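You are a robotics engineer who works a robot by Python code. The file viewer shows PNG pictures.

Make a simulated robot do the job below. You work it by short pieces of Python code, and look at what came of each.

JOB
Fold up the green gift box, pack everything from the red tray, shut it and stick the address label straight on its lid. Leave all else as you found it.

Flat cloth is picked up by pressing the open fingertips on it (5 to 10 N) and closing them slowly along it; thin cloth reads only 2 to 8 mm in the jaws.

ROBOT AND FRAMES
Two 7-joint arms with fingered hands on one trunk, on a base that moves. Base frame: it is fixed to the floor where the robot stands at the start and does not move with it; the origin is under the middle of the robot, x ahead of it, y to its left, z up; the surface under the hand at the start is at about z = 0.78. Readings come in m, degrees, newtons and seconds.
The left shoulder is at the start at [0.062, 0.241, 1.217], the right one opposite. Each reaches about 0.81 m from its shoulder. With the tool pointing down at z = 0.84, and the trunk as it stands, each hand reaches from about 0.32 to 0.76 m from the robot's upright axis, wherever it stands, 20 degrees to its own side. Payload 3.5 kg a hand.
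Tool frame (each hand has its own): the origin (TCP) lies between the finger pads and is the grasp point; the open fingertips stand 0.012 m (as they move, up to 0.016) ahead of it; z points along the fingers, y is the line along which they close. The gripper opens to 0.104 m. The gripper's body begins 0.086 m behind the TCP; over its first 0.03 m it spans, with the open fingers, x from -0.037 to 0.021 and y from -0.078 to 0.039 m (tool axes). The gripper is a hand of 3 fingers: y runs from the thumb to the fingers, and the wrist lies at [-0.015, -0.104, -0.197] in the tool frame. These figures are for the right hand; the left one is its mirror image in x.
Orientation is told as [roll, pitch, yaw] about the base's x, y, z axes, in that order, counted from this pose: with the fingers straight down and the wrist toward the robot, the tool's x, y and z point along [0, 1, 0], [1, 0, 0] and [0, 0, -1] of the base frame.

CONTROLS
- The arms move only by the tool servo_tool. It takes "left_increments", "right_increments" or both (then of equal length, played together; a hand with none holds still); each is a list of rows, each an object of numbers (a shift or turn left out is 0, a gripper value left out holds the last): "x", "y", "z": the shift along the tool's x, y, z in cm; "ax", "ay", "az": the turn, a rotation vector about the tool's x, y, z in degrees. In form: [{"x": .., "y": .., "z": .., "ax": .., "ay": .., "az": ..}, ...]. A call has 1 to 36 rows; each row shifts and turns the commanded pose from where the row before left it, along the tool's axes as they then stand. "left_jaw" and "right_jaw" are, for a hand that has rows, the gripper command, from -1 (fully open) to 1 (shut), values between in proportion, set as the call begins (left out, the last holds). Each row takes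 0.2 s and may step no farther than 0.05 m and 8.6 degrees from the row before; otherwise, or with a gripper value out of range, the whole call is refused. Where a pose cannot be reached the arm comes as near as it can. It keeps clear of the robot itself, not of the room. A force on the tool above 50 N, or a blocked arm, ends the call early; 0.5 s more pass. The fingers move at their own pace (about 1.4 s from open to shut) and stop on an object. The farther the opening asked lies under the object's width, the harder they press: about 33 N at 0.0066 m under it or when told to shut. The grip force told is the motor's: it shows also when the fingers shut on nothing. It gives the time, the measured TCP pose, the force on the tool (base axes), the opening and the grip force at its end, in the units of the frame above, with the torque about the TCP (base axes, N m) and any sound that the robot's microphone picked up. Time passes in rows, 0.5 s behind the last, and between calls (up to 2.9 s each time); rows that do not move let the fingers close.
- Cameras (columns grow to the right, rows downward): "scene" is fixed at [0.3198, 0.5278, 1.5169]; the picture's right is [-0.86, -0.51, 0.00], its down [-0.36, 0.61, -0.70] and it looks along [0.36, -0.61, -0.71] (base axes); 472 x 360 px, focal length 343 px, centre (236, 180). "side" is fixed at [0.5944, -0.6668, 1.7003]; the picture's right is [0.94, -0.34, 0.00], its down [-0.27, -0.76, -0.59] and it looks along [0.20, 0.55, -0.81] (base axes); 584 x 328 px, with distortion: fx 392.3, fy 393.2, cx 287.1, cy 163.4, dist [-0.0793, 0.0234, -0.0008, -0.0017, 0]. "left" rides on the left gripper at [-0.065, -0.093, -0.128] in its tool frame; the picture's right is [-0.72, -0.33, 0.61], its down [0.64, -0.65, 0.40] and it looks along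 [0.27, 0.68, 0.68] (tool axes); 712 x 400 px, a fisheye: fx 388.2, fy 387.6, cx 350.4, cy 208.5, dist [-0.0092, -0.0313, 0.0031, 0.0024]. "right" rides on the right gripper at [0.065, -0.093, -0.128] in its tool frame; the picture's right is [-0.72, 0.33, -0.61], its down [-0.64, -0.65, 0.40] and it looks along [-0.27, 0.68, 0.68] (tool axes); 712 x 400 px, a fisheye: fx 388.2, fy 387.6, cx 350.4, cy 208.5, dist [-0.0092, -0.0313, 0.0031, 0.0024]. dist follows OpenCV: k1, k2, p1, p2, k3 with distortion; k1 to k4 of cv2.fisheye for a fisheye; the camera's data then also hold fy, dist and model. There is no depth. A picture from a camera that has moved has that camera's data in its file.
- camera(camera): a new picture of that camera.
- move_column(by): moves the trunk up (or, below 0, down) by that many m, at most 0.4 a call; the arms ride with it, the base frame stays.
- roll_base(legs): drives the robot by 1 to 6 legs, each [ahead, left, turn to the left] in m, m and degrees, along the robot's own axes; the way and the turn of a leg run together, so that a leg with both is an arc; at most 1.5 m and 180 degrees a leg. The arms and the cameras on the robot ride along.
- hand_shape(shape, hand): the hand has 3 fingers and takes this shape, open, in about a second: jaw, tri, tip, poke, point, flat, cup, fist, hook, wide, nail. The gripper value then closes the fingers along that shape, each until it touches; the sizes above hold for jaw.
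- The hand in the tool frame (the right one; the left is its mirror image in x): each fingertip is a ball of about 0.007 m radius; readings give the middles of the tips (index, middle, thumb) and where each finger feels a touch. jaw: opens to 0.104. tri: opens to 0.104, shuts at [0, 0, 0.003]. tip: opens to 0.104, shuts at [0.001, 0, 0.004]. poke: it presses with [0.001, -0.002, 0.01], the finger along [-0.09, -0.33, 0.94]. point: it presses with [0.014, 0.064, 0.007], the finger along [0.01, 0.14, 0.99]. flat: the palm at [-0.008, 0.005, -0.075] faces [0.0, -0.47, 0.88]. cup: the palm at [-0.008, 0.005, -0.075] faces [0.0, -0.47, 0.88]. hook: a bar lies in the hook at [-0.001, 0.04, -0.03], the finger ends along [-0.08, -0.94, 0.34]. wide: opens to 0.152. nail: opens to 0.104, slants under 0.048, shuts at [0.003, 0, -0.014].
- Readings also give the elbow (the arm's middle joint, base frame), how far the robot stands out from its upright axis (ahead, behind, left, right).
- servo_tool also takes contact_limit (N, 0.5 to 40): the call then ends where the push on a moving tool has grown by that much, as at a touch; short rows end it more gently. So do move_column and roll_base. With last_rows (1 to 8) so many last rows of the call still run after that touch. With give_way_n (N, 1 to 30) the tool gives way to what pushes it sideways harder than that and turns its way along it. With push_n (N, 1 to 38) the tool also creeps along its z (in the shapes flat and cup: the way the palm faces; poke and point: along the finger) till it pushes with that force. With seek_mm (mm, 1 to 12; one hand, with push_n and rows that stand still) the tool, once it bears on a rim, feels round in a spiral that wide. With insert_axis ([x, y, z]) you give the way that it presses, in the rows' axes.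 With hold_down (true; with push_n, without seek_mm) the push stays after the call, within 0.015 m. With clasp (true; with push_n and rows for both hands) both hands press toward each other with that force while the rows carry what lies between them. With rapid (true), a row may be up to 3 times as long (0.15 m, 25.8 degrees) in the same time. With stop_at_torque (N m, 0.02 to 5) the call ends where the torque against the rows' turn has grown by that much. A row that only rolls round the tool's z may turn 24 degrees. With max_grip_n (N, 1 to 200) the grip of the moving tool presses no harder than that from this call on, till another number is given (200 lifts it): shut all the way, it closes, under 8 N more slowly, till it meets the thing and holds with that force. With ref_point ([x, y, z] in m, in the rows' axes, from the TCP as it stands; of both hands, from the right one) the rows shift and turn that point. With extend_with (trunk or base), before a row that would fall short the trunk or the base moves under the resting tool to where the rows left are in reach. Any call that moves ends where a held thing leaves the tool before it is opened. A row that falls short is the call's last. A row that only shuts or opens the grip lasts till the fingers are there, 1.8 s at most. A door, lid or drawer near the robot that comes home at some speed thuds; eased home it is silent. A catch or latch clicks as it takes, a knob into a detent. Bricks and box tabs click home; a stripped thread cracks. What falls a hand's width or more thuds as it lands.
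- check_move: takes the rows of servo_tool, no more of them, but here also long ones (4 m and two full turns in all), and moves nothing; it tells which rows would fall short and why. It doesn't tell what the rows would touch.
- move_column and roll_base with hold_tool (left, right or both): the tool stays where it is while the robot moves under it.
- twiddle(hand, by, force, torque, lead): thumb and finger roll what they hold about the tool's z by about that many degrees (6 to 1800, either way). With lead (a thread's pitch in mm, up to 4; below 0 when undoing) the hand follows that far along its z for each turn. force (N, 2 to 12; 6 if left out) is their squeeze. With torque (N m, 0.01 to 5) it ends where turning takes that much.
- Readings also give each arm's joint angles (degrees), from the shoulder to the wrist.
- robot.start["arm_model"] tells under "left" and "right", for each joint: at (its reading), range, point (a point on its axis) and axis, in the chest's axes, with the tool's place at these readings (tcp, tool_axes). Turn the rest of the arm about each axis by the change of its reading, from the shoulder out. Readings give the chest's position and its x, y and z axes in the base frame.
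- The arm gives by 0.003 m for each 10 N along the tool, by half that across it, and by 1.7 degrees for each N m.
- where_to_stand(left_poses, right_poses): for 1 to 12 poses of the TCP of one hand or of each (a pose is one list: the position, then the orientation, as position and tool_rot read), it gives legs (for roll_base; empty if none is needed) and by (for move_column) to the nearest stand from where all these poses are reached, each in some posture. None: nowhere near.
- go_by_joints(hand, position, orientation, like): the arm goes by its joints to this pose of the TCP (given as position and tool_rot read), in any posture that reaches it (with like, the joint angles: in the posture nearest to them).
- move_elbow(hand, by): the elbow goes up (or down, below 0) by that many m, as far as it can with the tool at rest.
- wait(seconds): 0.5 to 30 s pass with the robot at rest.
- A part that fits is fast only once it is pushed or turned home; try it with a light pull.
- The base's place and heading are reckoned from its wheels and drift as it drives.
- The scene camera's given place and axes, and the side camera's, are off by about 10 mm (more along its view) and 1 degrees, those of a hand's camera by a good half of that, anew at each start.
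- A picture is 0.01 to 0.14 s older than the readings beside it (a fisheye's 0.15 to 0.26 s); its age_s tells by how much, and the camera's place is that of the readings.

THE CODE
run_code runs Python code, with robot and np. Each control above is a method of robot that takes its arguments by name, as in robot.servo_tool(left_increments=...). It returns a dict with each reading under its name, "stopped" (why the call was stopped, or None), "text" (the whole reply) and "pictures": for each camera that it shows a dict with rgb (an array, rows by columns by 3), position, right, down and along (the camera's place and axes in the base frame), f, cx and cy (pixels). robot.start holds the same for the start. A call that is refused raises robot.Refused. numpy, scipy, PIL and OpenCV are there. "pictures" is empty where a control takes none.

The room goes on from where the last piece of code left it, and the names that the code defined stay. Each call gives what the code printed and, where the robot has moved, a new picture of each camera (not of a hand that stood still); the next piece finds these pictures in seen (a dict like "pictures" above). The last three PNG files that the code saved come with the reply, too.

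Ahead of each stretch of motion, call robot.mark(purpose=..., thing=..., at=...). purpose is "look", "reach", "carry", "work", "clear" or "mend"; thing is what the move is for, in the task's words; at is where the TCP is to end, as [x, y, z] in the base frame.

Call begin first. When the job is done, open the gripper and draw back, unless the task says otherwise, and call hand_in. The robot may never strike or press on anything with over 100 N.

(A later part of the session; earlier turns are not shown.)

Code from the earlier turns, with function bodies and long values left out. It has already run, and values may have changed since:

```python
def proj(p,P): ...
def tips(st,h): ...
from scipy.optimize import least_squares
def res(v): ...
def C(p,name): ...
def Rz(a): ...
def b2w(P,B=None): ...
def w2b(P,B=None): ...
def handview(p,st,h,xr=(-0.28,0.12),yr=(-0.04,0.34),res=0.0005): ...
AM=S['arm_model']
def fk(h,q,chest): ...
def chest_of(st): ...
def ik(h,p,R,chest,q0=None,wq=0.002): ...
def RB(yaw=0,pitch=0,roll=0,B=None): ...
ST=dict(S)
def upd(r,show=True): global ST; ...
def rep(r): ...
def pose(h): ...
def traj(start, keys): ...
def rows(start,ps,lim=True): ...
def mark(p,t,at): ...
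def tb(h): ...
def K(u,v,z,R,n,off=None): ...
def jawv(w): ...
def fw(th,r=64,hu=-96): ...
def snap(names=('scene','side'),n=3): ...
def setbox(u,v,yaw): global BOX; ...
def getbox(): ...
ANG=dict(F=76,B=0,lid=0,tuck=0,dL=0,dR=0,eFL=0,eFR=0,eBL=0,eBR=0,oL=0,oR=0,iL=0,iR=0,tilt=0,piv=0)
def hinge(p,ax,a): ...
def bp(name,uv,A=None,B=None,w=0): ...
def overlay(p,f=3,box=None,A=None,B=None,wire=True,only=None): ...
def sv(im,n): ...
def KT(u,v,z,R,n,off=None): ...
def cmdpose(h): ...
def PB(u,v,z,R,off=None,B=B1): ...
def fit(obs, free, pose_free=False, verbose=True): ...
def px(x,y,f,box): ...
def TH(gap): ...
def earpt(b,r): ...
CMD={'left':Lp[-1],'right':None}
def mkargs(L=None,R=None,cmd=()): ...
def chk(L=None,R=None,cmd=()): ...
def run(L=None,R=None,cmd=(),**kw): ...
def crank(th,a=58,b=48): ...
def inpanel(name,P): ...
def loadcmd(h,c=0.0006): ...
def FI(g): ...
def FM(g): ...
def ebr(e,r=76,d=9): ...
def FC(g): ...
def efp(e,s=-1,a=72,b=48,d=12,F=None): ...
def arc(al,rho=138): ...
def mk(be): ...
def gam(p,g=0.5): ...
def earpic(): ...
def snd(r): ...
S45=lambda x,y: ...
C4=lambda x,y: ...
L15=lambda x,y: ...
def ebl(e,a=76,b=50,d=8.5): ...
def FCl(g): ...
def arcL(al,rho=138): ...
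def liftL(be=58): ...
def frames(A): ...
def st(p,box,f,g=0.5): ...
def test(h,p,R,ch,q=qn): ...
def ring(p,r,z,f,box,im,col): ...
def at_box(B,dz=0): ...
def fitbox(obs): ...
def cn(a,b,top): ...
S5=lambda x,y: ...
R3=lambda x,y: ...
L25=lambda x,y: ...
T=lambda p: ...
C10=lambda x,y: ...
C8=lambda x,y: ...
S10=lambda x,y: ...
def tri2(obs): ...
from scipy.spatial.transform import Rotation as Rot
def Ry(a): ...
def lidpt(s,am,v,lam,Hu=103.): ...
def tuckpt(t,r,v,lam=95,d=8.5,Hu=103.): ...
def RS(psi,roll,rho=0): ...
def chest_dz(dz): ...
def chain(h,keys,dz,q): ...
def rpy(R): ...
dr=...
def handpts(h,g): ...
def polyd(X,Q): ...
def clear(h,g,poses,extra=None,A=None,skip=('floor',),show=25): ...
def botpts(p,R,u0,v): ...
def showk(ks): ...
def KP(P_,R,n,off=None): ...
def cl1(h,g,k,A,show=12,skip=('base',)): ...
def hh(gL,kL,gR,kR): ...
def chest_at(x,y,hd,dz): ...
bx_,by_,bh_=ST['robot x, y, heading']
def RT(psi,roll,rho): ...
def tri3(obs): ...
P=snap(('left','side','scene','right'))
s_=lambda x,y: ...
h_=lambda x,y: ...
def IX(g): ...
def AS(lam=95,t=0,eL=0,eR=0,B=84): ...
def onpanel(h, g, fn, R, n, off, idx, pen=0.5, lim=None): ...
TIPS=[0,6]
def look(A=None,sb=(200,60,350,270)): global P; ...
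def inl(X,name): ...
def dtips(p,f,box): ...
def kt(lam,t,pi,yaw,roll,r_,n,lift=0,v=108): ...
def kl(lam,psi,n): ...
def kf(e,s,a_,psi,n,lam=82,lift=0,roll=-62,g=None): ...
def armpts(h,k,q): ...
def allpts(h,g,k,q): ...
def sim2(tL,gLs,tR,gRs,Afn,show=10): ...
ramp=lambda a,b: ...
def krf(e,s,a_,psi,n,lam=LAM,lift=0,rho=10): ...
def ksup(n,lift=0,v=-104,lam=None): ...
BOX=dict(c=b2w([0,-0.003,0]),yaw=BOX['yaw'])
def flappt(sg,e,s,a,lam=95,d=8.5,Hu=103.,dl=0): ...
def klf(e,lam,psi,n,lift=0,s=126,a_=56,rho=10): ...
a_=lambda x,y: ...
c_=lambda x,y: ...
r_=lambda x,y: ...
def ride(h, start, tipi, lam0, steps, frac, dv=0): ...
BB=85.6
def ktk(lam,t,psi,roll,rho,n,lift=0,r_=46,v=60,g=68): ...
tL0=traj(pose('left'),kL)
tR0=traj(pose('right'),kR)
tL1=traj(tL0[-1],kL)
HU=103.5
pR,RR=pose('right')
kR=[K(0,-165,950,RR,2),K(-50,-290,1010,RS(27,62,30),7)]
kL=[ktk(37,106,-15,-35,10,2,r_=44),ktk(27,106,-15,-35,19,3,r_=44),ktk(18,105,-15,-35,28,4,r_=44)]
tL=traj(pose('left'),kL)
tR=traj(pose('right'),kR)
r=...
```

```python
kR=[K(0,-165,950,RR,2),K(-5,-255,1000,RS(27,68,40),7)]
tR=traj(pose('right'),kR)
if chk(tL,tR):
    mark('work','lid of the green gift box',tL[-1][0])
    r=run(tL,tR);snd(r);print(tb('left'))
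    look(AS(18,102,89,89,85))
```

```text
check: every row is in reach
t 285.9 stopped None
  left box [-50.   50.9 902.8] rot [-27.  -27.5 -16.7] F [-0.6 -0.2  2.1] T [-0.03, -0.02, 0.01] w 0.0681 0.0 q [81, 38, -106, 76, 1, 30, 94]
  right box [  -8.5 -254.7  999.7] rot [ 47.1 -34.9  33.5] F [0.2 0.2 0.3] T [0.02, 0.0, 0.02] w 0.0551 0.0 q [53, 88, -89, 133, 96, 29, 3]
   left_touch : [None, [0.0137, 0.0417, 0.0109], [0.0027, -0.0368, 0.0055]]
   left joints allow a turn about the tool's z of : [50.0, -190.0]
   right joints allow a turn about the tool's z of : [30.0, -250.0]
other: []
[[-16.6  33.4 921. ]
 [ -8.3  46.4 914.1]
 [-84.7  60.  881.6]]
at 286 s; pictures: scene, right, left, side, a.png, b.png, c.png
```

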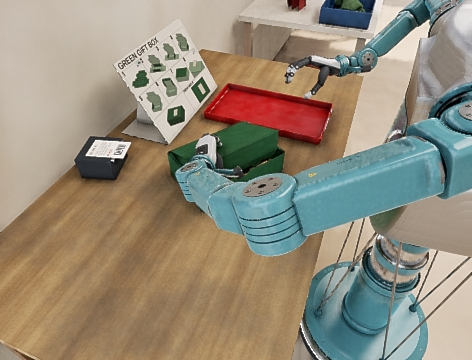

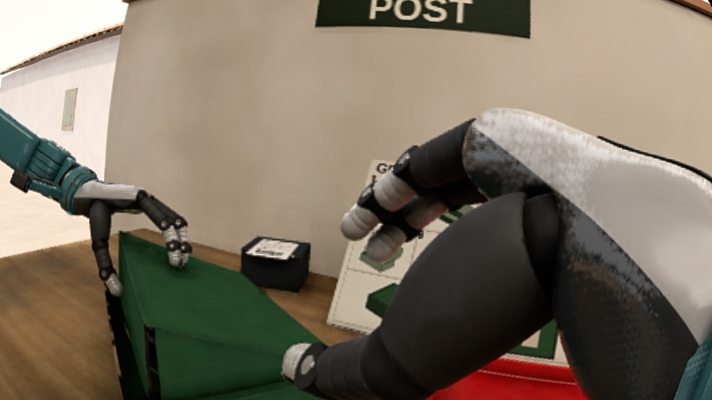

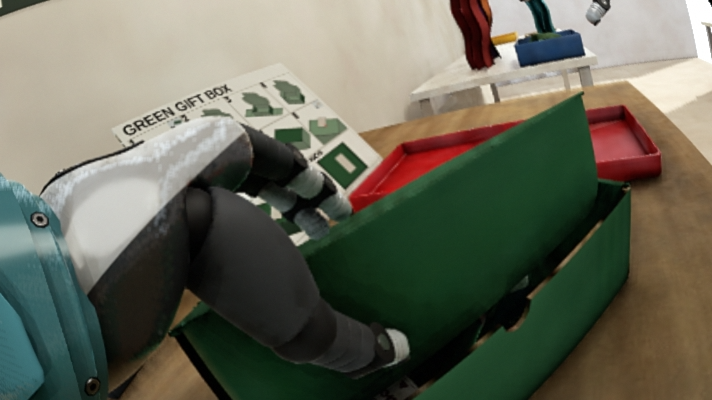

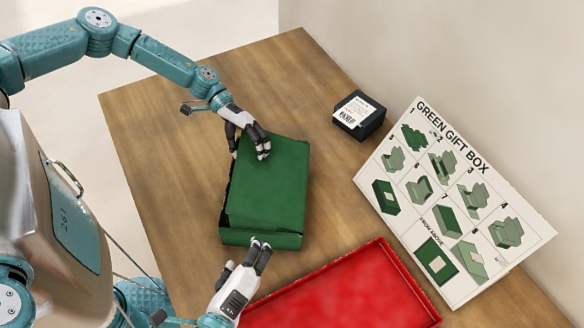

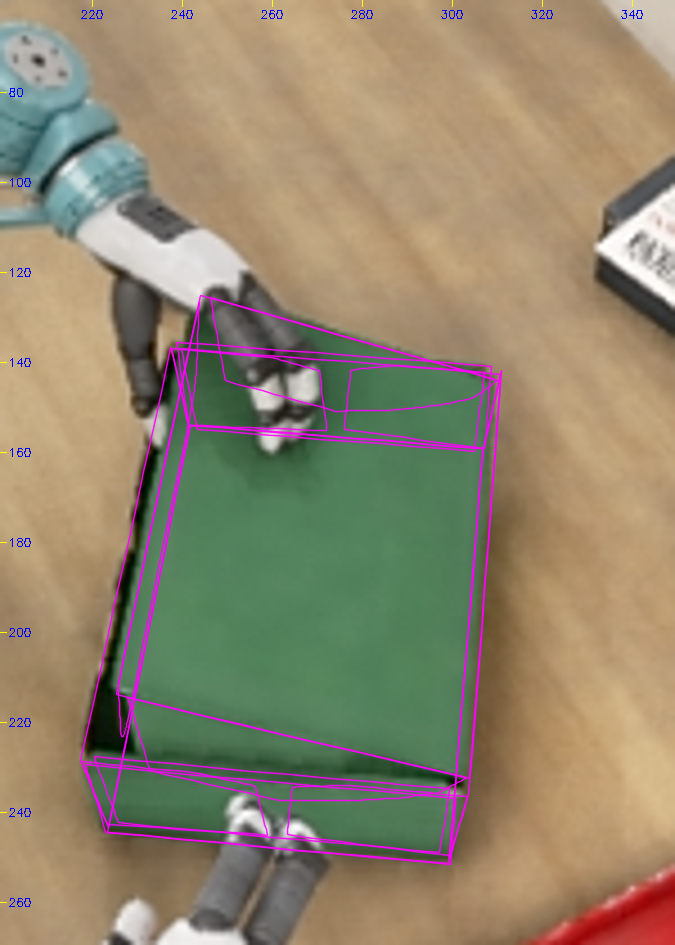

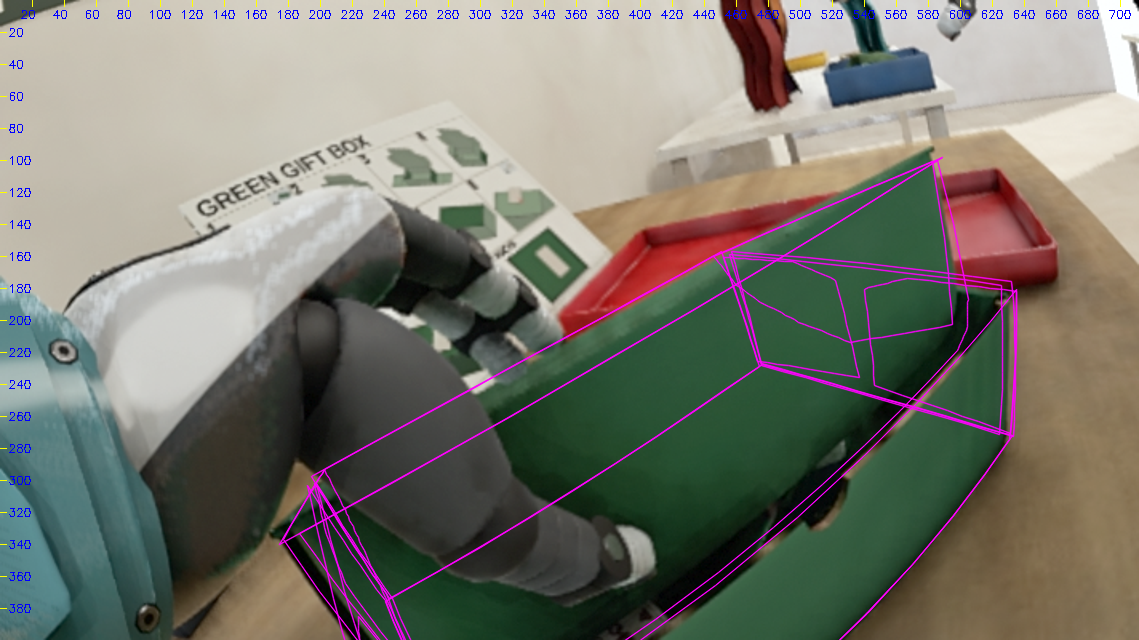

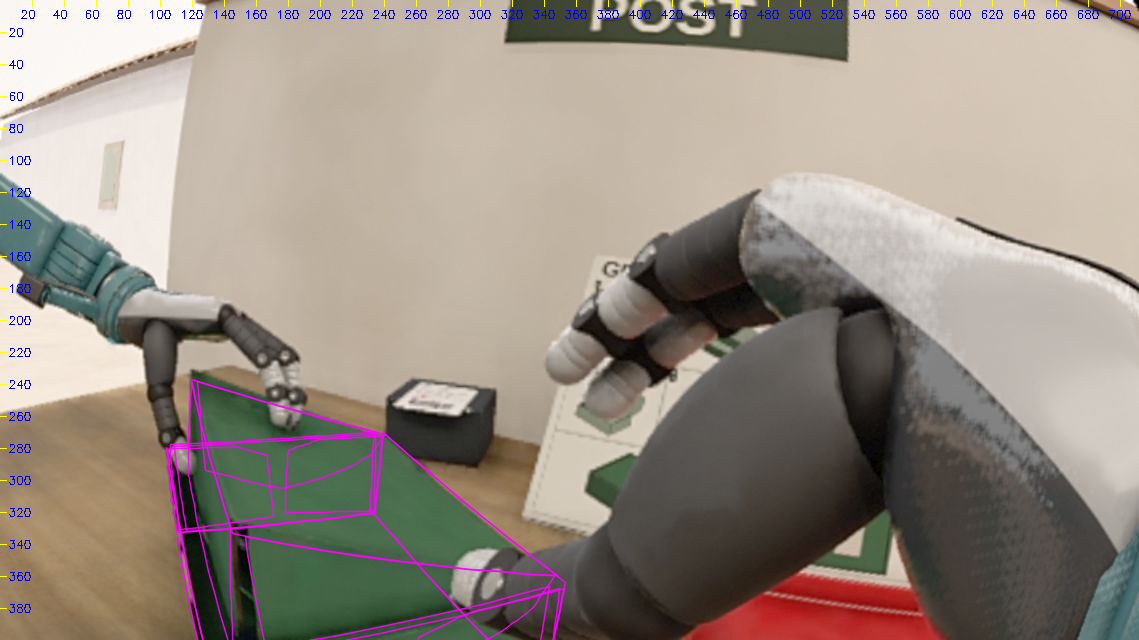

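```python
gL=96
def klid(lam,rho,n,dz=0,s=122): return onpanel('left',gL,lambda d:lidpt(s,-d-dz,42,lam,HU),RS(-15,-33,rho),n,FCl(gL),TIPS,pen=1)
k1=[klid(18.5,17,2),klid(14,13,2),klid(6,9,2)]
tL=traj(pose('left'),k1)
for i,a in enumerate(tL): print(i,(w2b(a[0])*1000).round(),cl1('left',min(96,68+15*(i+1)),a,AS([19,18.5,16,14,10,6][i],93,89,89,85),9))
k2=[klid(0,7,4,dz=-5)]
if chk(tL+traj(tL[-1],k2),None):
    mark('work','lid of the green gift box',k2[-1][0])
    r=run(tL,None,left_jaw=jawv(gL));snd(r);print(tb('left'))
    if r['stopped'] is None and ST['left_contact_force'][2]<7:
        r=run(traj(CMD['left'],k2),None,cmd=('left',),contact_limit=9);snd(r);print(tb('left'))
    look(AS(0,90,89,89,85))
```

```text
0 [-56.  54. 903.] [('lid', [(6, -1), (0, 4)]), ('tuck', [(12, 1), (13, 7)])]
1 [-61.  56. 904.] [('lid', [(6, -2), (0, 3)])]
2 [-63.  56. 902.] [('lid', [(6, -1), (0, 5)])]
3 [-65.  56. 899.] [('lid', [(6, -2), (0, 5)])]
4 [-68.  56. 893.] [('lid', [(6, -3), (0, 5)])]
5 [-70.  56. 887.] [('lid', [(6, -2), (0, 6)])]
check: every row is in reach
t 287.6 stopped None
  left box [-67.1  57.  887.2] rot [-30.4  -9.  -15.1] F [ 1.4 -0.6  3.6] T [-0.15, -0.2, 0.01] w 0.0966 0.1 q [94, 32, -126, 74, -2, 31, 116]
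  right box [  -8.4 -254.5  999.6] rot [ 47.1 -34.9  33.5] F [-0.8  0.6  0.4] T [0.01, 0.03, 0.0] w 0.0551 0.0 q [53, 88, -89, 133, 96, 29, 3]
   left_touch : [None, [0.0171, 0.0594, 0.0114], None]
   left joints allow a turn about the tool's z of : [40.0, -30.0]
other: []
[[ -16.7   35.6  895.1]
 [  -9.4   49.9  887.9]
 [-120.5   69.8  875.4]]
t 288.9 stopped None
  left box [-69.2  57.1 873.6] rot [-31.1  -7.3 -14.9] F [-1.2  0.9  8.5] T [-0.24, -0.37, -0.03] w 0.0956 0.0 q [93, 31, -126, 71, -2, 32, 117]
  right box [  -8.5 -254.5  999.6] rot [ 47.1 -34.9  33.5] F [0.5 0.5 1.4] T [-0.03, -0.01, 0.03] w 0.0551 0.0 q [53, 88, -89, 133, 96, 29, 3]
   left_touch : [None, [0.0141, 0.0553, 0.0118], None]
   left joints allow a turn about the tool's z of : [40.0, -30.0]
other: []
[[ -18.6   35.8  880. ]
 [ -15.5   49.5  872.4]
 [-123.    69.8  863.5]]
at 289 s; pictures: scene, left, side, a.png, b.png, c.png
```

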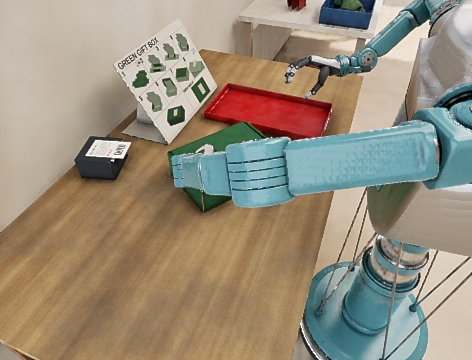

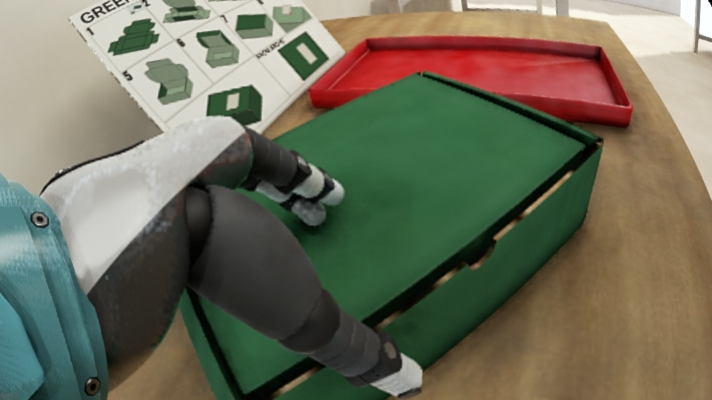

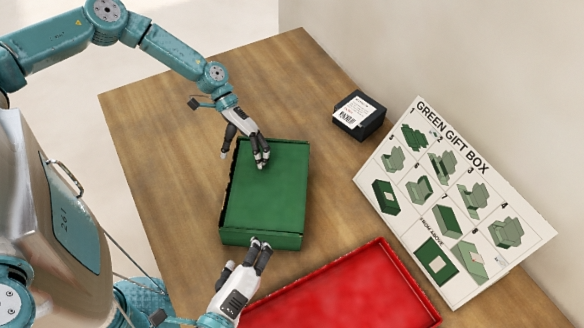

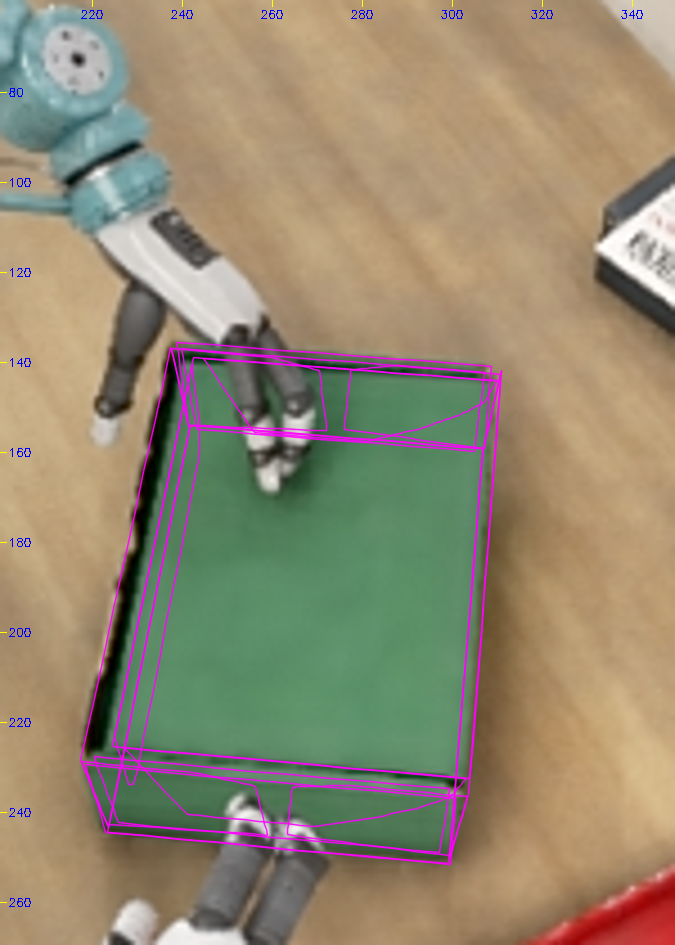

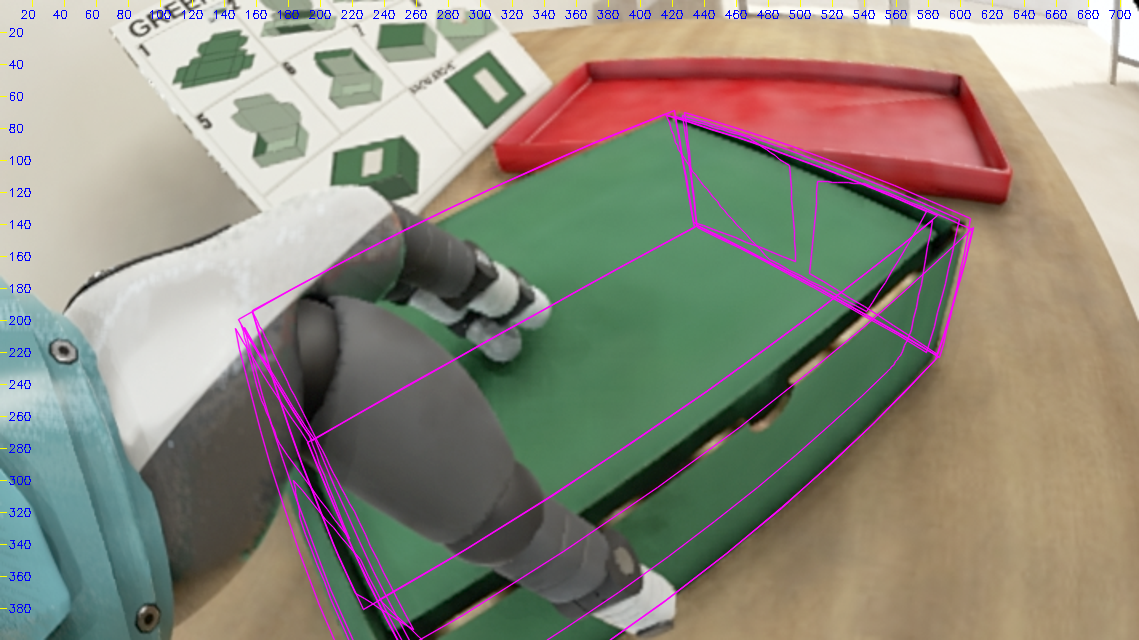

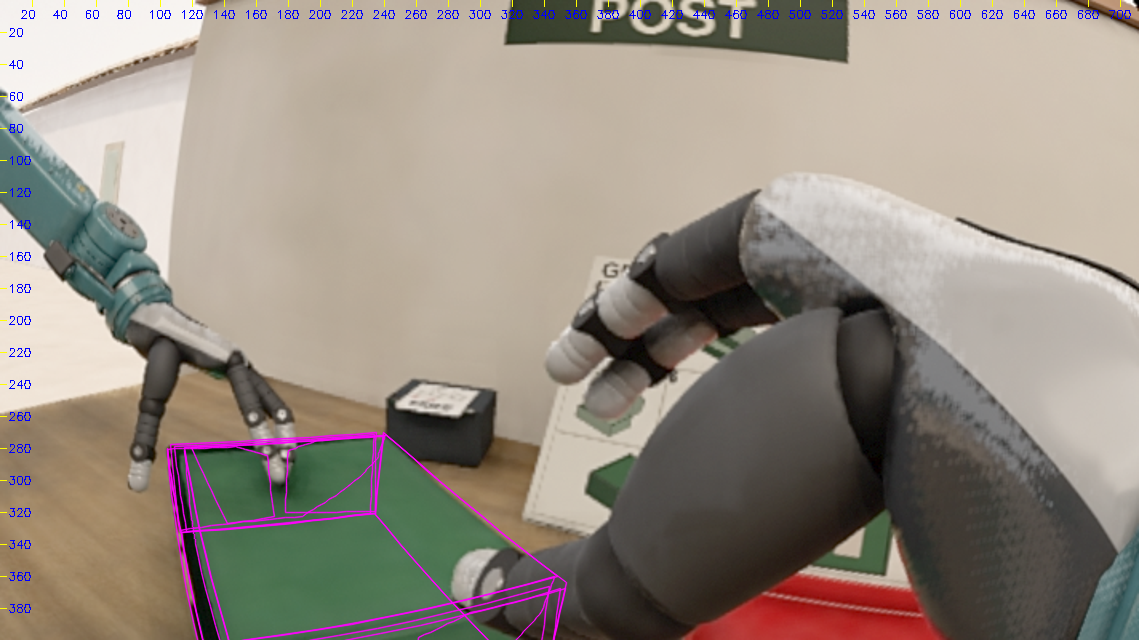

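```python
sv(overlay(gam(P['side'],0.8),12,(322,80,395,150),wire=False),'a');sv(overlay(gam(P['scene'],0.8),12,(65,125,140,190),wire=False),'b')
def Rh(h,al,up):
    z=np.array([np.cos(np.radians(h))*np.cos(np.radians(al)),np.sin(np.radians(h))*np.cos(np.radians(al)),-np.sin(np.radians(al))])
    y=np.array([np.cos(np.radians(h))*np.sin(np.radians(al)),np.sin(np.radians(h))*np.sin(np.radians(al)),np.cos(np.radians(al))])*up
    return np.c_[np.cross(y,z),y,z]
def allik(h,p,R,ch,n=14):
    rg=np.array(AM[h]['range']);out=[];rs=np.random.RandomState(0)
    for i in range(n):
        q,e,a,pts=ik(h,p,R,ch,rg[:,0]+(rg[:,1]-rg[:,0])*rs.uniform(.15,.85,7),wq=0.0003)
        if e<1e-3 and a<0.5 and all(np.abs(q-o[0]).max()>25 for o in out): out.append((q,pts[3]))
    return out
print(ST['left_joint angles'],BOX,w2b([1.011,-.005,.856])*1000)
for turn in(-22,):
    ch=chest_at(bx_,by_,bh_+turn,-0.08)
    for nm,p,R in[('fingers under pick',np.array([1.022,0,.856]),Rh(15,0,-1)),('place',b2w([-.038,0,.908]),Rh(15-51,25,-1)),('thumb under pick',np.array([1.015,0.012,.856]),Rh(-25,35,1)),('place',b2w([-.038,0.01,.89]),Rh(-76,45,1))]:
        print(turn,nm,[(q.round().astype(int).tolist(),(e*1000).round().astype(int).tolist()) for q,e in allik('left',p,R,ch)])
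```

```text
[93.0, 30.6, -126.4, 71.4, -2.1, 32.5, 117.0] {'c': array([ 0.73947321, -0.13564649,  0.        ]), 'yaw': np.float64(-25.379682844710146)} [189.32400328 234.41784545 856.        ]
-22 fingers under pick [([93, 33, -114, 59, -145, 47, 95], [627, 72, 1086]), ([56, -8, 28, 59, 145, 47, 12], [557, -82, 944]), ([99, -16, 129, 59, -46, -7, 111], [608, -134, 1108]), ([73, 34, -72, 59, 18, -55, -105], [605, 81, 1020])]
-22 place [([76, 66, -75, 138, -124, 74, 52], [535, 222, 1081]), ([89, 67, -89, 138, 57, -70, -125], [540, 223, 1107]), ([-41, 128, 33, 138, 54, -44, -105], [557, 179, 1240])]
-22 thumb under pick [([51, 38, -32, 45, -4, 24, 52], [552, 124, 963]), ([53, 12, 39, 45, 80, -47, -98], [562, 26, 934]), ([63, 45, -71, 45, -131, -29, -154], [568, 143, 1003]), ([56, 42, -49, 45, 22, 25, 38], [558, 135, 980]), ([47, 30, -8, 45, -44, 28, 71], [548, 98, 942])]
-22 place [([34, 74, -47, 106, -10, 33, 71], [463, 261, 1048]), ([12, 28, 14, 106, 101, -72, -63], [407, 132, 873]), ([97, 76, -122, 106, -153, -36, -139], [500, 254, 1114])]
at 289 s; pictures: a.png, b.png
```

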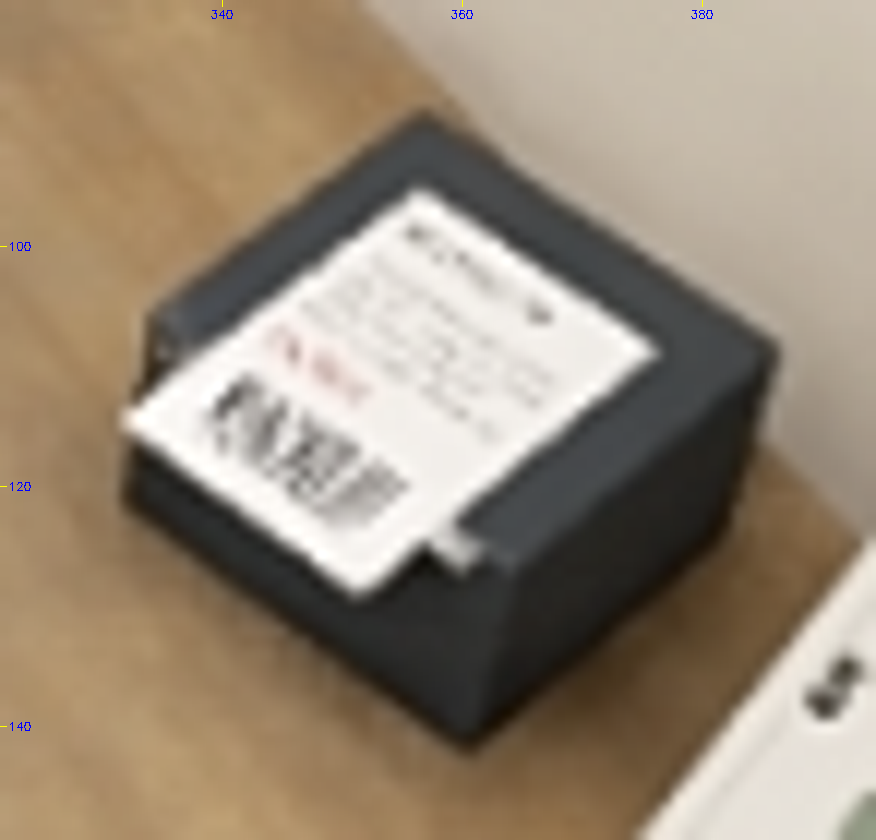

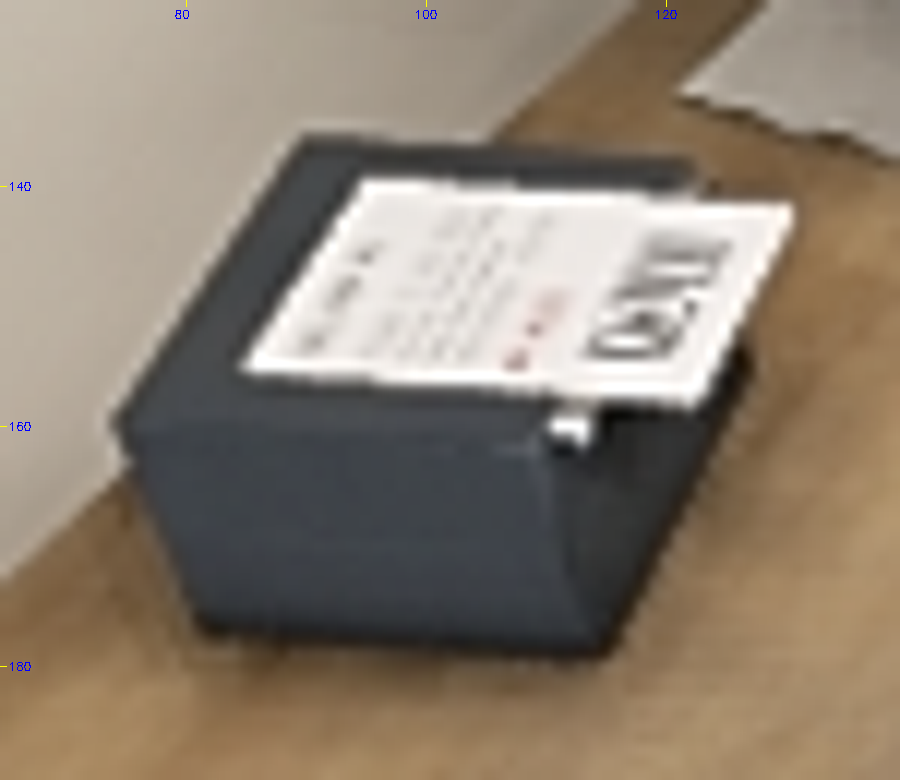

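```python
pL,RL0=pose('left');Rpk=Rh(13,4,-1)
rv=Rot.from_matrix(Rpk@RL0.T).as_rotvec();print(np.degrees(np.linalg.norm(rv)),rv/np.linalg.norm(rv))
Rf=lambda f:Rot.from_rotvec(rv*f).as_matrix()@RL0
Wp=lambda x,y,z,R,n:(np.array([x,y,z])/1000.,R,n)
kA=[K(-66,58,905,RL0,2),Wp(790,10,975,Rf(0.42),9)]
kB=[Wp(915,35,935,Rf(0.85),9),Wp(975,0,880,Rpk,5)]
tA=traj((pL,RL0),kA);tB=traj(tA[-1],kB)
CH1=chest_at(bx_,by_,bh_-20,-0.09);q=np.array(ST['left_joint angles'],float);ASHUT=AS(-1,90,89,89,85)
for i,k in enumerate(tA): q,e,a,pts=ik('left',k[0],k[1],chest_of(ST),q);(i%3==1) and print(i,q.round(),round(e,4),cl1('left',96-6*i,k,ASHUT,15))
for i,k in enumerate([tA[-1]]+tB): q,e,a,pts=ik('left',k[0],k[1],CH1,q);(i%2==0) and print('B',i,q.round(),round(e,4),(pts[3]*1000).round(),cl1('left',30,k,ASHUT,25))
k=Wp(1017,-2,856,Rpk,1);print(ik('left',k[0],k[1],CH1,q)[:2],cl1('left',8,k,ASHUT,30))
qR=np.array(ST['right_joint angles'],float);print('right held',ik('right',*pose('right'),CH1,qR)[:2])
k=K(45,0,885,RB(35,-35,30),1);print('right pin',ik('right',k[0],k[1],CH1,qR)[:2])
k=K(-40,0,912,Rh(13-51,27,-1),1);print('place',ik('left',k[0],k[1],CH1,q)[:2],cl1('left',2,k,ASHUT,15))
chk(tA,None)
```

```text
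163.35883448488275 [ 0.6385706  -0.37067344 -0.67440995]
1 [  93.   34. -118.   75.  -18.   33.  131.] 0.0 []
4 [  97.   30. -114.   69.  -33.   44.  135.] 0.0 []
7 [  99.   22. -107.   57.  -54.   60.  126.] 0.0 []
10 [  99.   17. -101.   53.  -71.   67.  115.] 0.0 []
B 0 [116.  60. -97.  93. -78.  77. 134.] 0.0 [ 549.  211. 1166.] []
B 2 [115.  58. -97.  92. -84.  79. 127.] 0.0 [ 558.  202. 1166.] []
B 4 [114.  55. -98.  92. -94.  79. 117.] 0.0 [ 568.  191. 1164.] []
B 6 [ 111.   54.  -99.   92. -106.   76.  107.] 0.0 [ 575.  182. 1155.] []
B 8 [ 107.   52. -101.   93. -118.   73.   99.] 0.0 [ 581.  176. 1142.] []
B 10 [ 104.   49. -103.   91. -128.   68.   94.] 0.0 [ 589.  164. 1128.] []
B 12 [ 100.   45. -107.   85. -138.   61.   92.] 0.0 [ 601.  143. 1112.] [('B', [(10, 15), (11, 17)]), ('lid', [(11, 13), (19, 16), (10, 23)]), ('dL', [(11, 13), (19, 16), (10, 23)]), ('oL', [(11, 6), (19, 10), (10, 11)]), ('iL', [(11, 9), (19, 12), (10, 17)])]
B 14 [  98.   41. -110.   80. -143.   56.   91.] 0.0 [ 609.  125. 1102.] [('B', [(11, 5), (19, 5), (18, 18)]), ('lid', [(19, 6), (11, 15), (18, 20)]), ('dL', [(19, 6), (11, 12), (18, 20)]), ('oL', [(19, -5), (11, 1), (18, 14)]), ('iL', [(19, 0), (11, 6), (18, 17)])]
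(array([  94.19924433,   32.37863714, -110.21080663,   60.75300243,
       -138.56568524,   47.23242167,   85.615525  ]), np.float64(3.119796314409021e-07)) [('B', [(19, 20), (18, 20), (20, 23)]), ('lid', [(20, 27), (18, 27)]), ('dL', [(20, 28), (18, 28), (19, 29)]), ('oL', [(19, 20), (18, 21), (20, 24)]), ('iL', [(19, 27), (20, 27), (18, 27)])]
right held (array([ 42.86349488,  56.5588308 , -42.73757727, 133.88072227,
        51.19120713, -21.2385422 ,  50.79100889]), np.float64(2.632259744677155e-06))
right pin (array([  93.86538062,    5.02602111, -113.34545997,   87.78042985,
        163.61118604,   39.31856728,  -42.63841185]), np.float64(2.398213559329471e-06))
place (array([ 107.3183365 ,   63.17190938, -104.2556531 ,  136.7388945 ,
       -115.43014263,   65.29250261,   53.65751949]), np.float64(1.936521489606136e-06)) []
Traceback (most recent call last):
  File "code185", line 16, in <module>
    chk(tA,None)
    ~~~^^^^^^^^^
  File "code33", line 9, in chk
    r=robot.check_move(**mkargs(L,R,cmd));t=r['text'];print('check:',t.split('\n')[0] if 'fall short' not in t else t);return 'fall short' not in t
                         ~~~~~~^^^^^^^^^
  File "code33", line 6, in mkargs
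    if ps: ps=list(ps)+[ps[-1]]*(n-len(ps));a[h+'_increments']=rows(CMD[h] if h in cmd else pose(h),ps)
                                                               ~~~~^^^^^^^^^^^^^^^^^^^^^^^^^^^^^^^^^^^^
  File "code11", line 35, in rows
    if lim: assert np.linalg.norm(d)<=4.99 and np.linalg.norm(w)<=8.58,('step too big',len(out),np.linalg.norm(d),np.linalg.norm(w))
                   ^^^^^^^^^^^^^^^^^^^^^^^^^^^^^^^^^^^^^^^^^^^^^^^^^^^
AssertionError: ('step too big', 5, np.float64(1.771686054423281), np.float64(9.488624258182899))
at 289 s; pictures: none, as the robot has not moved
```

```python
Rpk=Rh(5,4,-1);rv=Rot.from_matrix(Rpk@RL0.T).as_rotvec()
kA=[K(-67,58,905,RL0,2),Wp(790,20,975,Rf(0.42),12)]
tA=traj((pL,RL0),kA)
if chk(tA,None):
    mark('reach','address label',[1.017,0.0,0.856])
    r=run(tA,None,left_jaw=jawv(30));snd(r)
    P=snap(('left','side','right','scene'))
    sv(overlay(gam(P['side'],0.7),6,(205,120,325,260),wire=False),'a');sv(overlay(gam(P['scene'],0.7),6,(155,105,295,225),wire=False),'b');sv(overlay(gam(P['right'],0.6),3,(60,220,400,400),wire=False),'c')
```

```text
check: every row is in reach
t 292.1 stopped None
  left box [-20.9 161.3 971.3] rot [ 12.   19.5 -62.2] F [-0.3  0.1  0.6] T [0.03, 0.01, 0.01] w 0.0314 0.1 q [109, 16, -126, 56, -46, 55, 103]
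  right box [  -6.9 -254.6 1000.3] rot [ 47.1 -34.9  33.5] F [-0.3 -0.1 -0.4] T [0.0, -0.03, 0.01] w 0.0551 0.1 q [52, 87, -90, 132, 95, 29, 3]
   left joints allow a turn about the tool's z of : [20.0, -30.0]
other: []
at 292 s; pictures: scene, left, side, a.png, b.png, c.png
```

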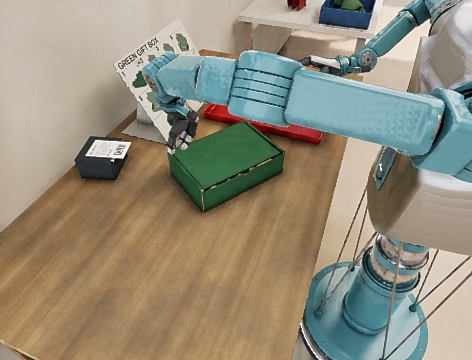

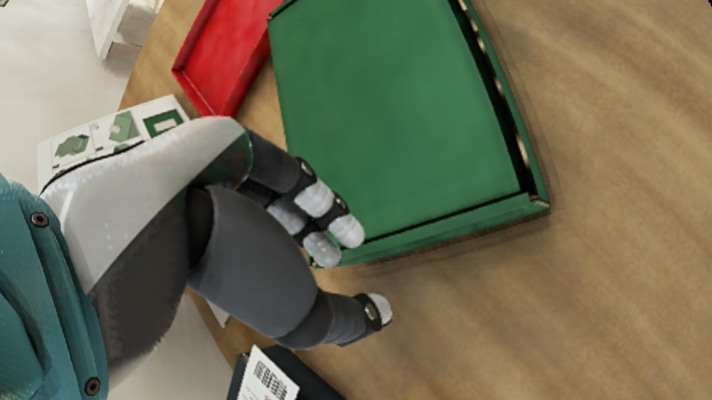

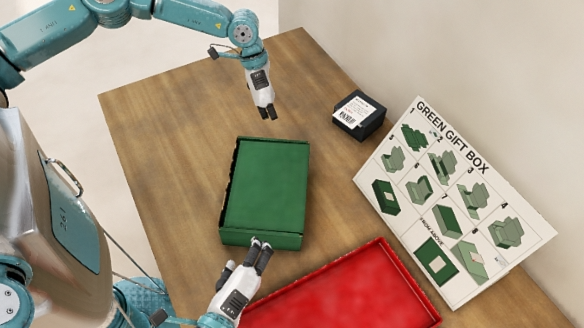

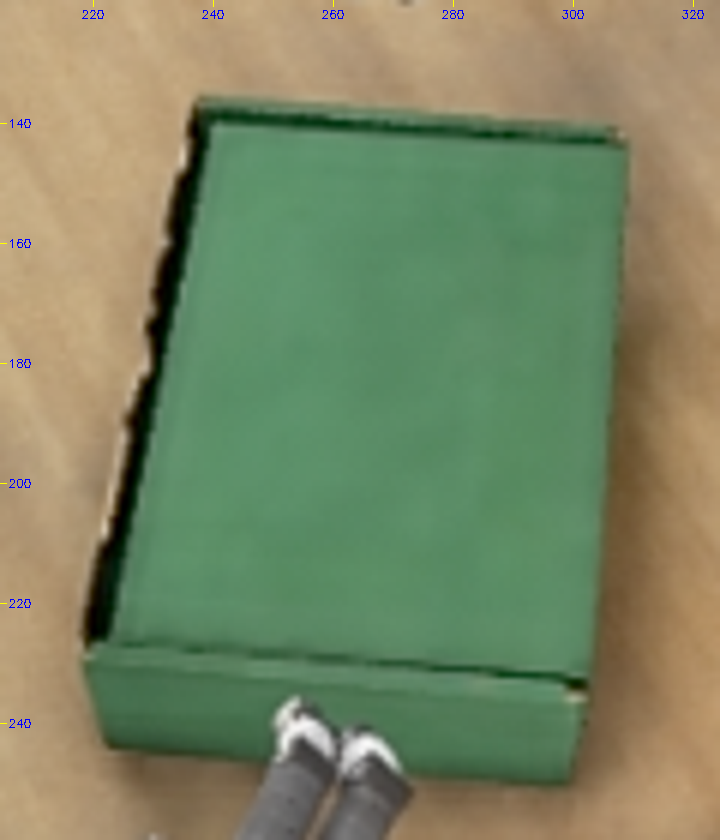

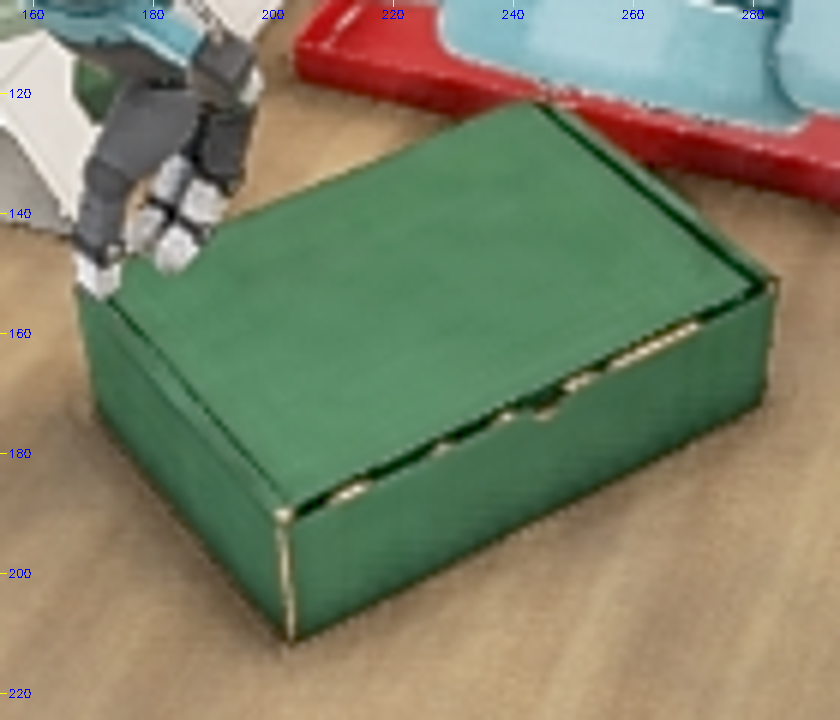

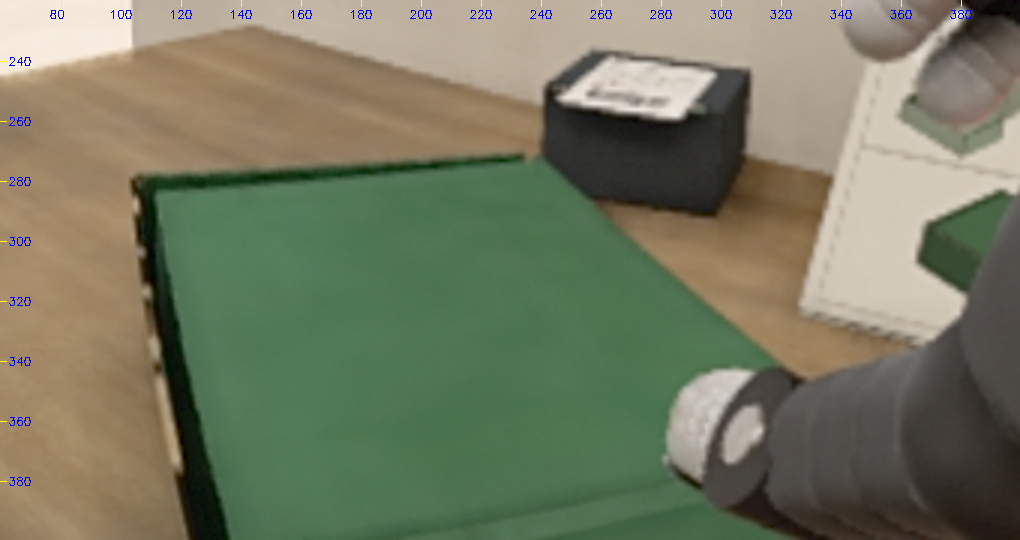

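```python
mark('reach','address label',[1.017,0.0,0.856])
r=upd(robot.roll_base(legs=[[0,0,-20]],hold_tool='both'));snd(r);print(ST['robot x, y, heading'])
if r['stopped'] is None:
    r=upd(robot.move_column(by=-0.09,hold_tool='both'));snd(r);print(ST['chest position'],ST['left_elbow'],ST['right_elbow'])
CMD['left']=CMD['right']=None
P=snap(('left','side','right','scene'))
ANG.update(ASHUT)
sv(overlay(gam(P['left'],0.7),1.6,only=['lid','oL','oR','F']),'b');sv(overlay(gam(P['right'],0.6),1.6,only=['lid','oL','oR','F']),'c')
```

```text
t 295.6 stopped None
  left box [-21.4 160.1 969.6] rot [ 12.   19.2 -62.6] F [-0.9 -0.4 -0.6] T [-0.03, -0.01, -0.03] w 0.0314 0.1 q [127, 49, -143, 88, -55, 45, 116]
  right box [  -7.1 -256.7  999.4] rot [ 47.1 -34.8  33.2] F [-0.3  0.5 -0.3] T [-0.04, 0.01, 0.01] w 0.0551 0.1 q [64, 59, -88, 119, 105, 11, -4]
other: []
[0.1944, -0.2121, -12.4]
t 297.7 stopped None
  left box [-21.1 159.4 971.7] rot [ 12.1  19.2 -62.6] F [-1.  -0.5 -0.8] T [-0.01, 0.01, -0.02] w 0.0314 0.0 q [147, 54, -144, 95, -56, 56, 121]
  right box [  -7.  -256.2  999.7] rot [ 47.1 -34.8  33.2] F [-1.  -0.2  0. ] T [-0.01, 0.05, 0.01] w 0.0551 0.1 q [98, 65, -106, 134, 142, 16, -26]
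other: []
[0.2646, -0.2255, 1.1306] [0.531, 0.1972, 1.2478] [0.3249, -0.7551, 1.1098]
at 298 s; pictures: scene, side, b.png, c.png
```

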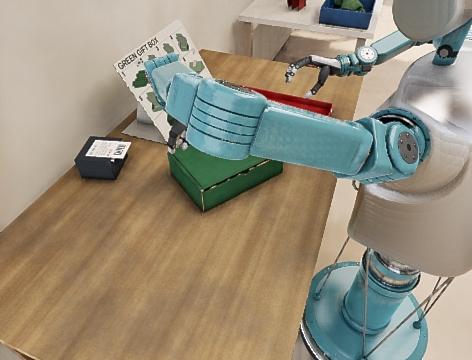

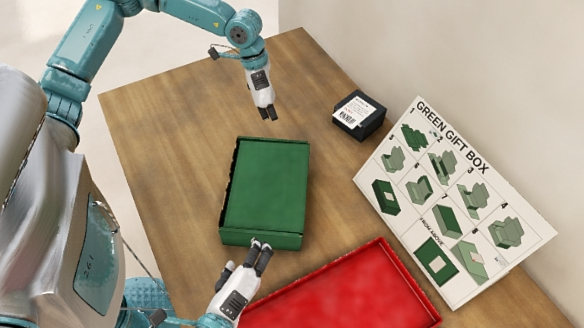

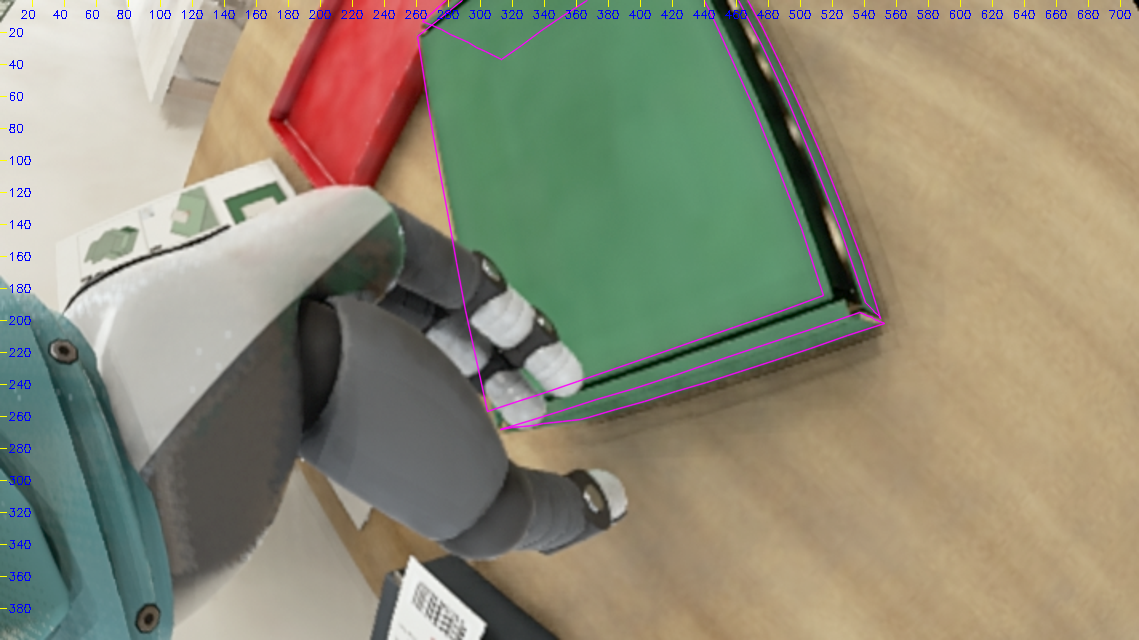

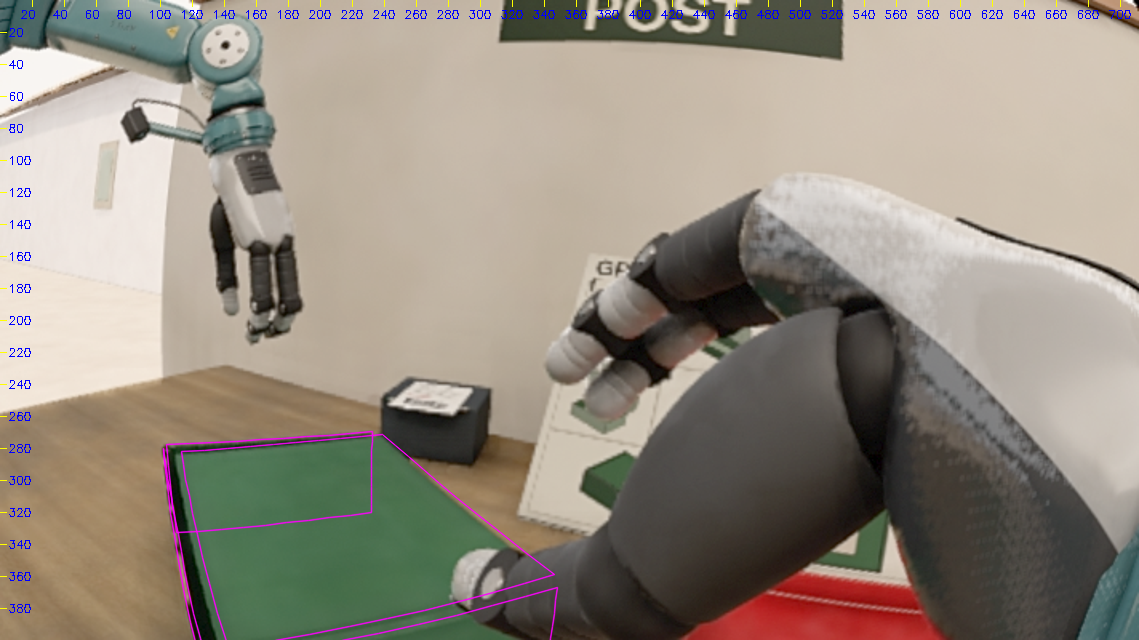

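```python
def triw(obs,x0=(1.05,0.02,0.856)):
    s=least_squares(lambda X:np.concatenate([proj(p,X[None])[0]-uv for p,uv in obs]),np.array(x0));return s.x,s.fun.round(1)
ls=lambda x,y:px(x,y,12,(322,80));lc=lambda x,y:px(x,y,12,(65,125))
OB={'NL':[(P['side'],ls(122,415)),(P['scene'],lc(698,408))],'NR':[(P['side'],ls(360,599)),(P['scene'],lc(797,204)),(P['left'],h_(411,556))],'FL':[(P['side'],ls(420,186)),(P['scene'],lc(240,369))],'FR':[(P['side'],ls(663,352)),(P['scene'],lc(361,177))]}
LC={}
for k_,o in OB.items(): LC[k_],res=triw(o);print(k_,(LC[k_]*1000).round(1),res)
LN=(LC['NL']+LC['NR'])/2;LF=(LC['FL']+LC['FR'])/2;LH=np.degrees(np.arctan2(*(LF-LN)[1::-1]));print(LN,LH,np.linalg.norm(LF-LN),np.linalg.norm(LC['NL']-LC['NR']),np.linalg.norm(LC['FL']-LC['FR']))
def KLb(a,b,z,R,n): return (np.r_[LN[:2],0]+Rz(LH)@[a/1000,b/1000,0]+[0,0,z/1000],R,n)
pL,RL1=pose('left');rv=Rot.from_matrix(Rpk@RL1.T).as_rotvec();Rf=lambda f:Rot.from_rotvec(rv*f).as_matrix()@RL1
kB=[Wp(905,75,935,Rf(0.72),11),KLb(-38,52,868,Rpk,6)]
kC=[KLb(-16,28,856,Rpk,2),KLb(8,6,856,Rpk,3)]
tB=traj((pL,RL1),kB);tC=traj(tB[-1],kC)
for i,k in enumerate(tB+tC):
    c=cl1('left',30,k,ASHUT,28)
    if c: print(i,(k[0]*1000).round(),c)
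chk(tB+tC,None)
```

```text
NL [994.   32.1 855.4] [-0.2  0.2 -0.2 -0.1]
NR [1025.6  -39.2  854.4] [ 0.1 -0.3  0.1  0.8 -0.2 -0.1]
FL [1098.9   79.   857.5] [ 0.1 -0.2  0.2  0.1]
FR [1131.9    7.5  856.2] [ 0.2 -0.3  0.3  0.2]
[ 1.00978792 -0.0035149   0.85490068] 23.88444528081414 0.11555754598587653 0.07798620412045856 0.07873989506589422
14 [943.  42. 887.] [('oL', [(19, 26), (11, 28)])]
15 [950.  34. 875.] [('oL', [(19, 23), (11, 27)]), ('iL', [(19, 28)])]
16 [954.  29. 868.] [('oL', [(19, 22), (18, 26), (11, 26)]), ('iL', [(19, 27)])]
17 [968.  23. 861.] [('oL', [(19, 22), (18, 24), (11, 27)]), ('iL', [(19, 27)])]
18 [984.  16. 856.] [('oL', [(19, 23), (18, 23), (11, 27)]), ('iL', [(19, 28), (18, 28)])]
19 [997.  11. 856.] [('B', [(18, 28), (19, 28)]), ('oL', [(19, 24), (18, 24)])]
20 [1008.    7.  856.] [('oL', [(19, 26), (18, 26)])]
check: every row is in reach
at 298 s; pictures: scene, side
```

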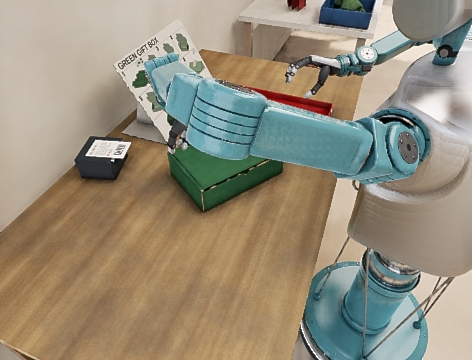

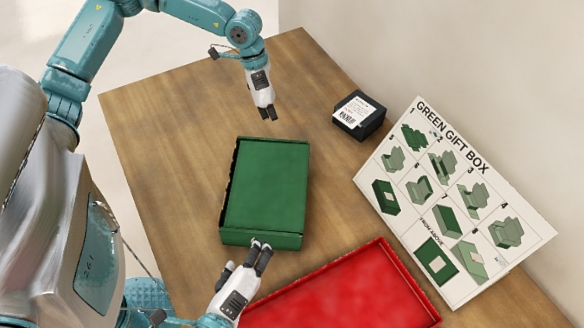

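```python
kB=[Wp(905,75,935,Rf(0.72),11),KLb(-42,50,870,Rpk,5),KLb(-20,28,856,Rpk,3)]
tB=traj((pL,RL1),kB)
r=run(tB,None);snd(r);print(tips(ST,'left'))
P=snap(('left','side','right','scene'))
LO=[np.array([LC[k_] for k_ in('NL','NR','FR','FL','NL')])]
sv(dr(gam(P['left'],0.8),LO,3,(250,60,650,400)),'a');sv(dr(gam(P['side'],0.8),LO,8,(290,70,400,160)),'b');sv(dr(gam(P['scene'],0.8),LO,8,(65,110,185,200)),'c')
```

```text
t 301.9 stopped None
  left box [153.8 238.6 854.4] rot [   2.7   85.9 -146.7] F [ 0.9 -0.  -0.7] T [-0.03, -0.01, -0.03] w 0.0314 0.0 q [101, 43, -121, 79, -144, 42, 93]
  right box [  -7.2 -255.7  999.8] rot [ 47.1 -34.8  33.2] F [-0.6 -0.8  0.1] T [0.01, 0.0, 0.0] w 0.0551 0.0 q [98, 65, -106, 134, 142, 16, -27]
   left joints allow a turn about the tool's z of : [120.0, -210.0]
other: []
[[0.98174259 0.01994716 0.83301299]
 [0.98334311 0.00261728 0.83196726]
 [0.9849695  0.01476657 0.87694781]]
at 302 s; pictures: scene, left, side, a.png, b.png, c.png
```

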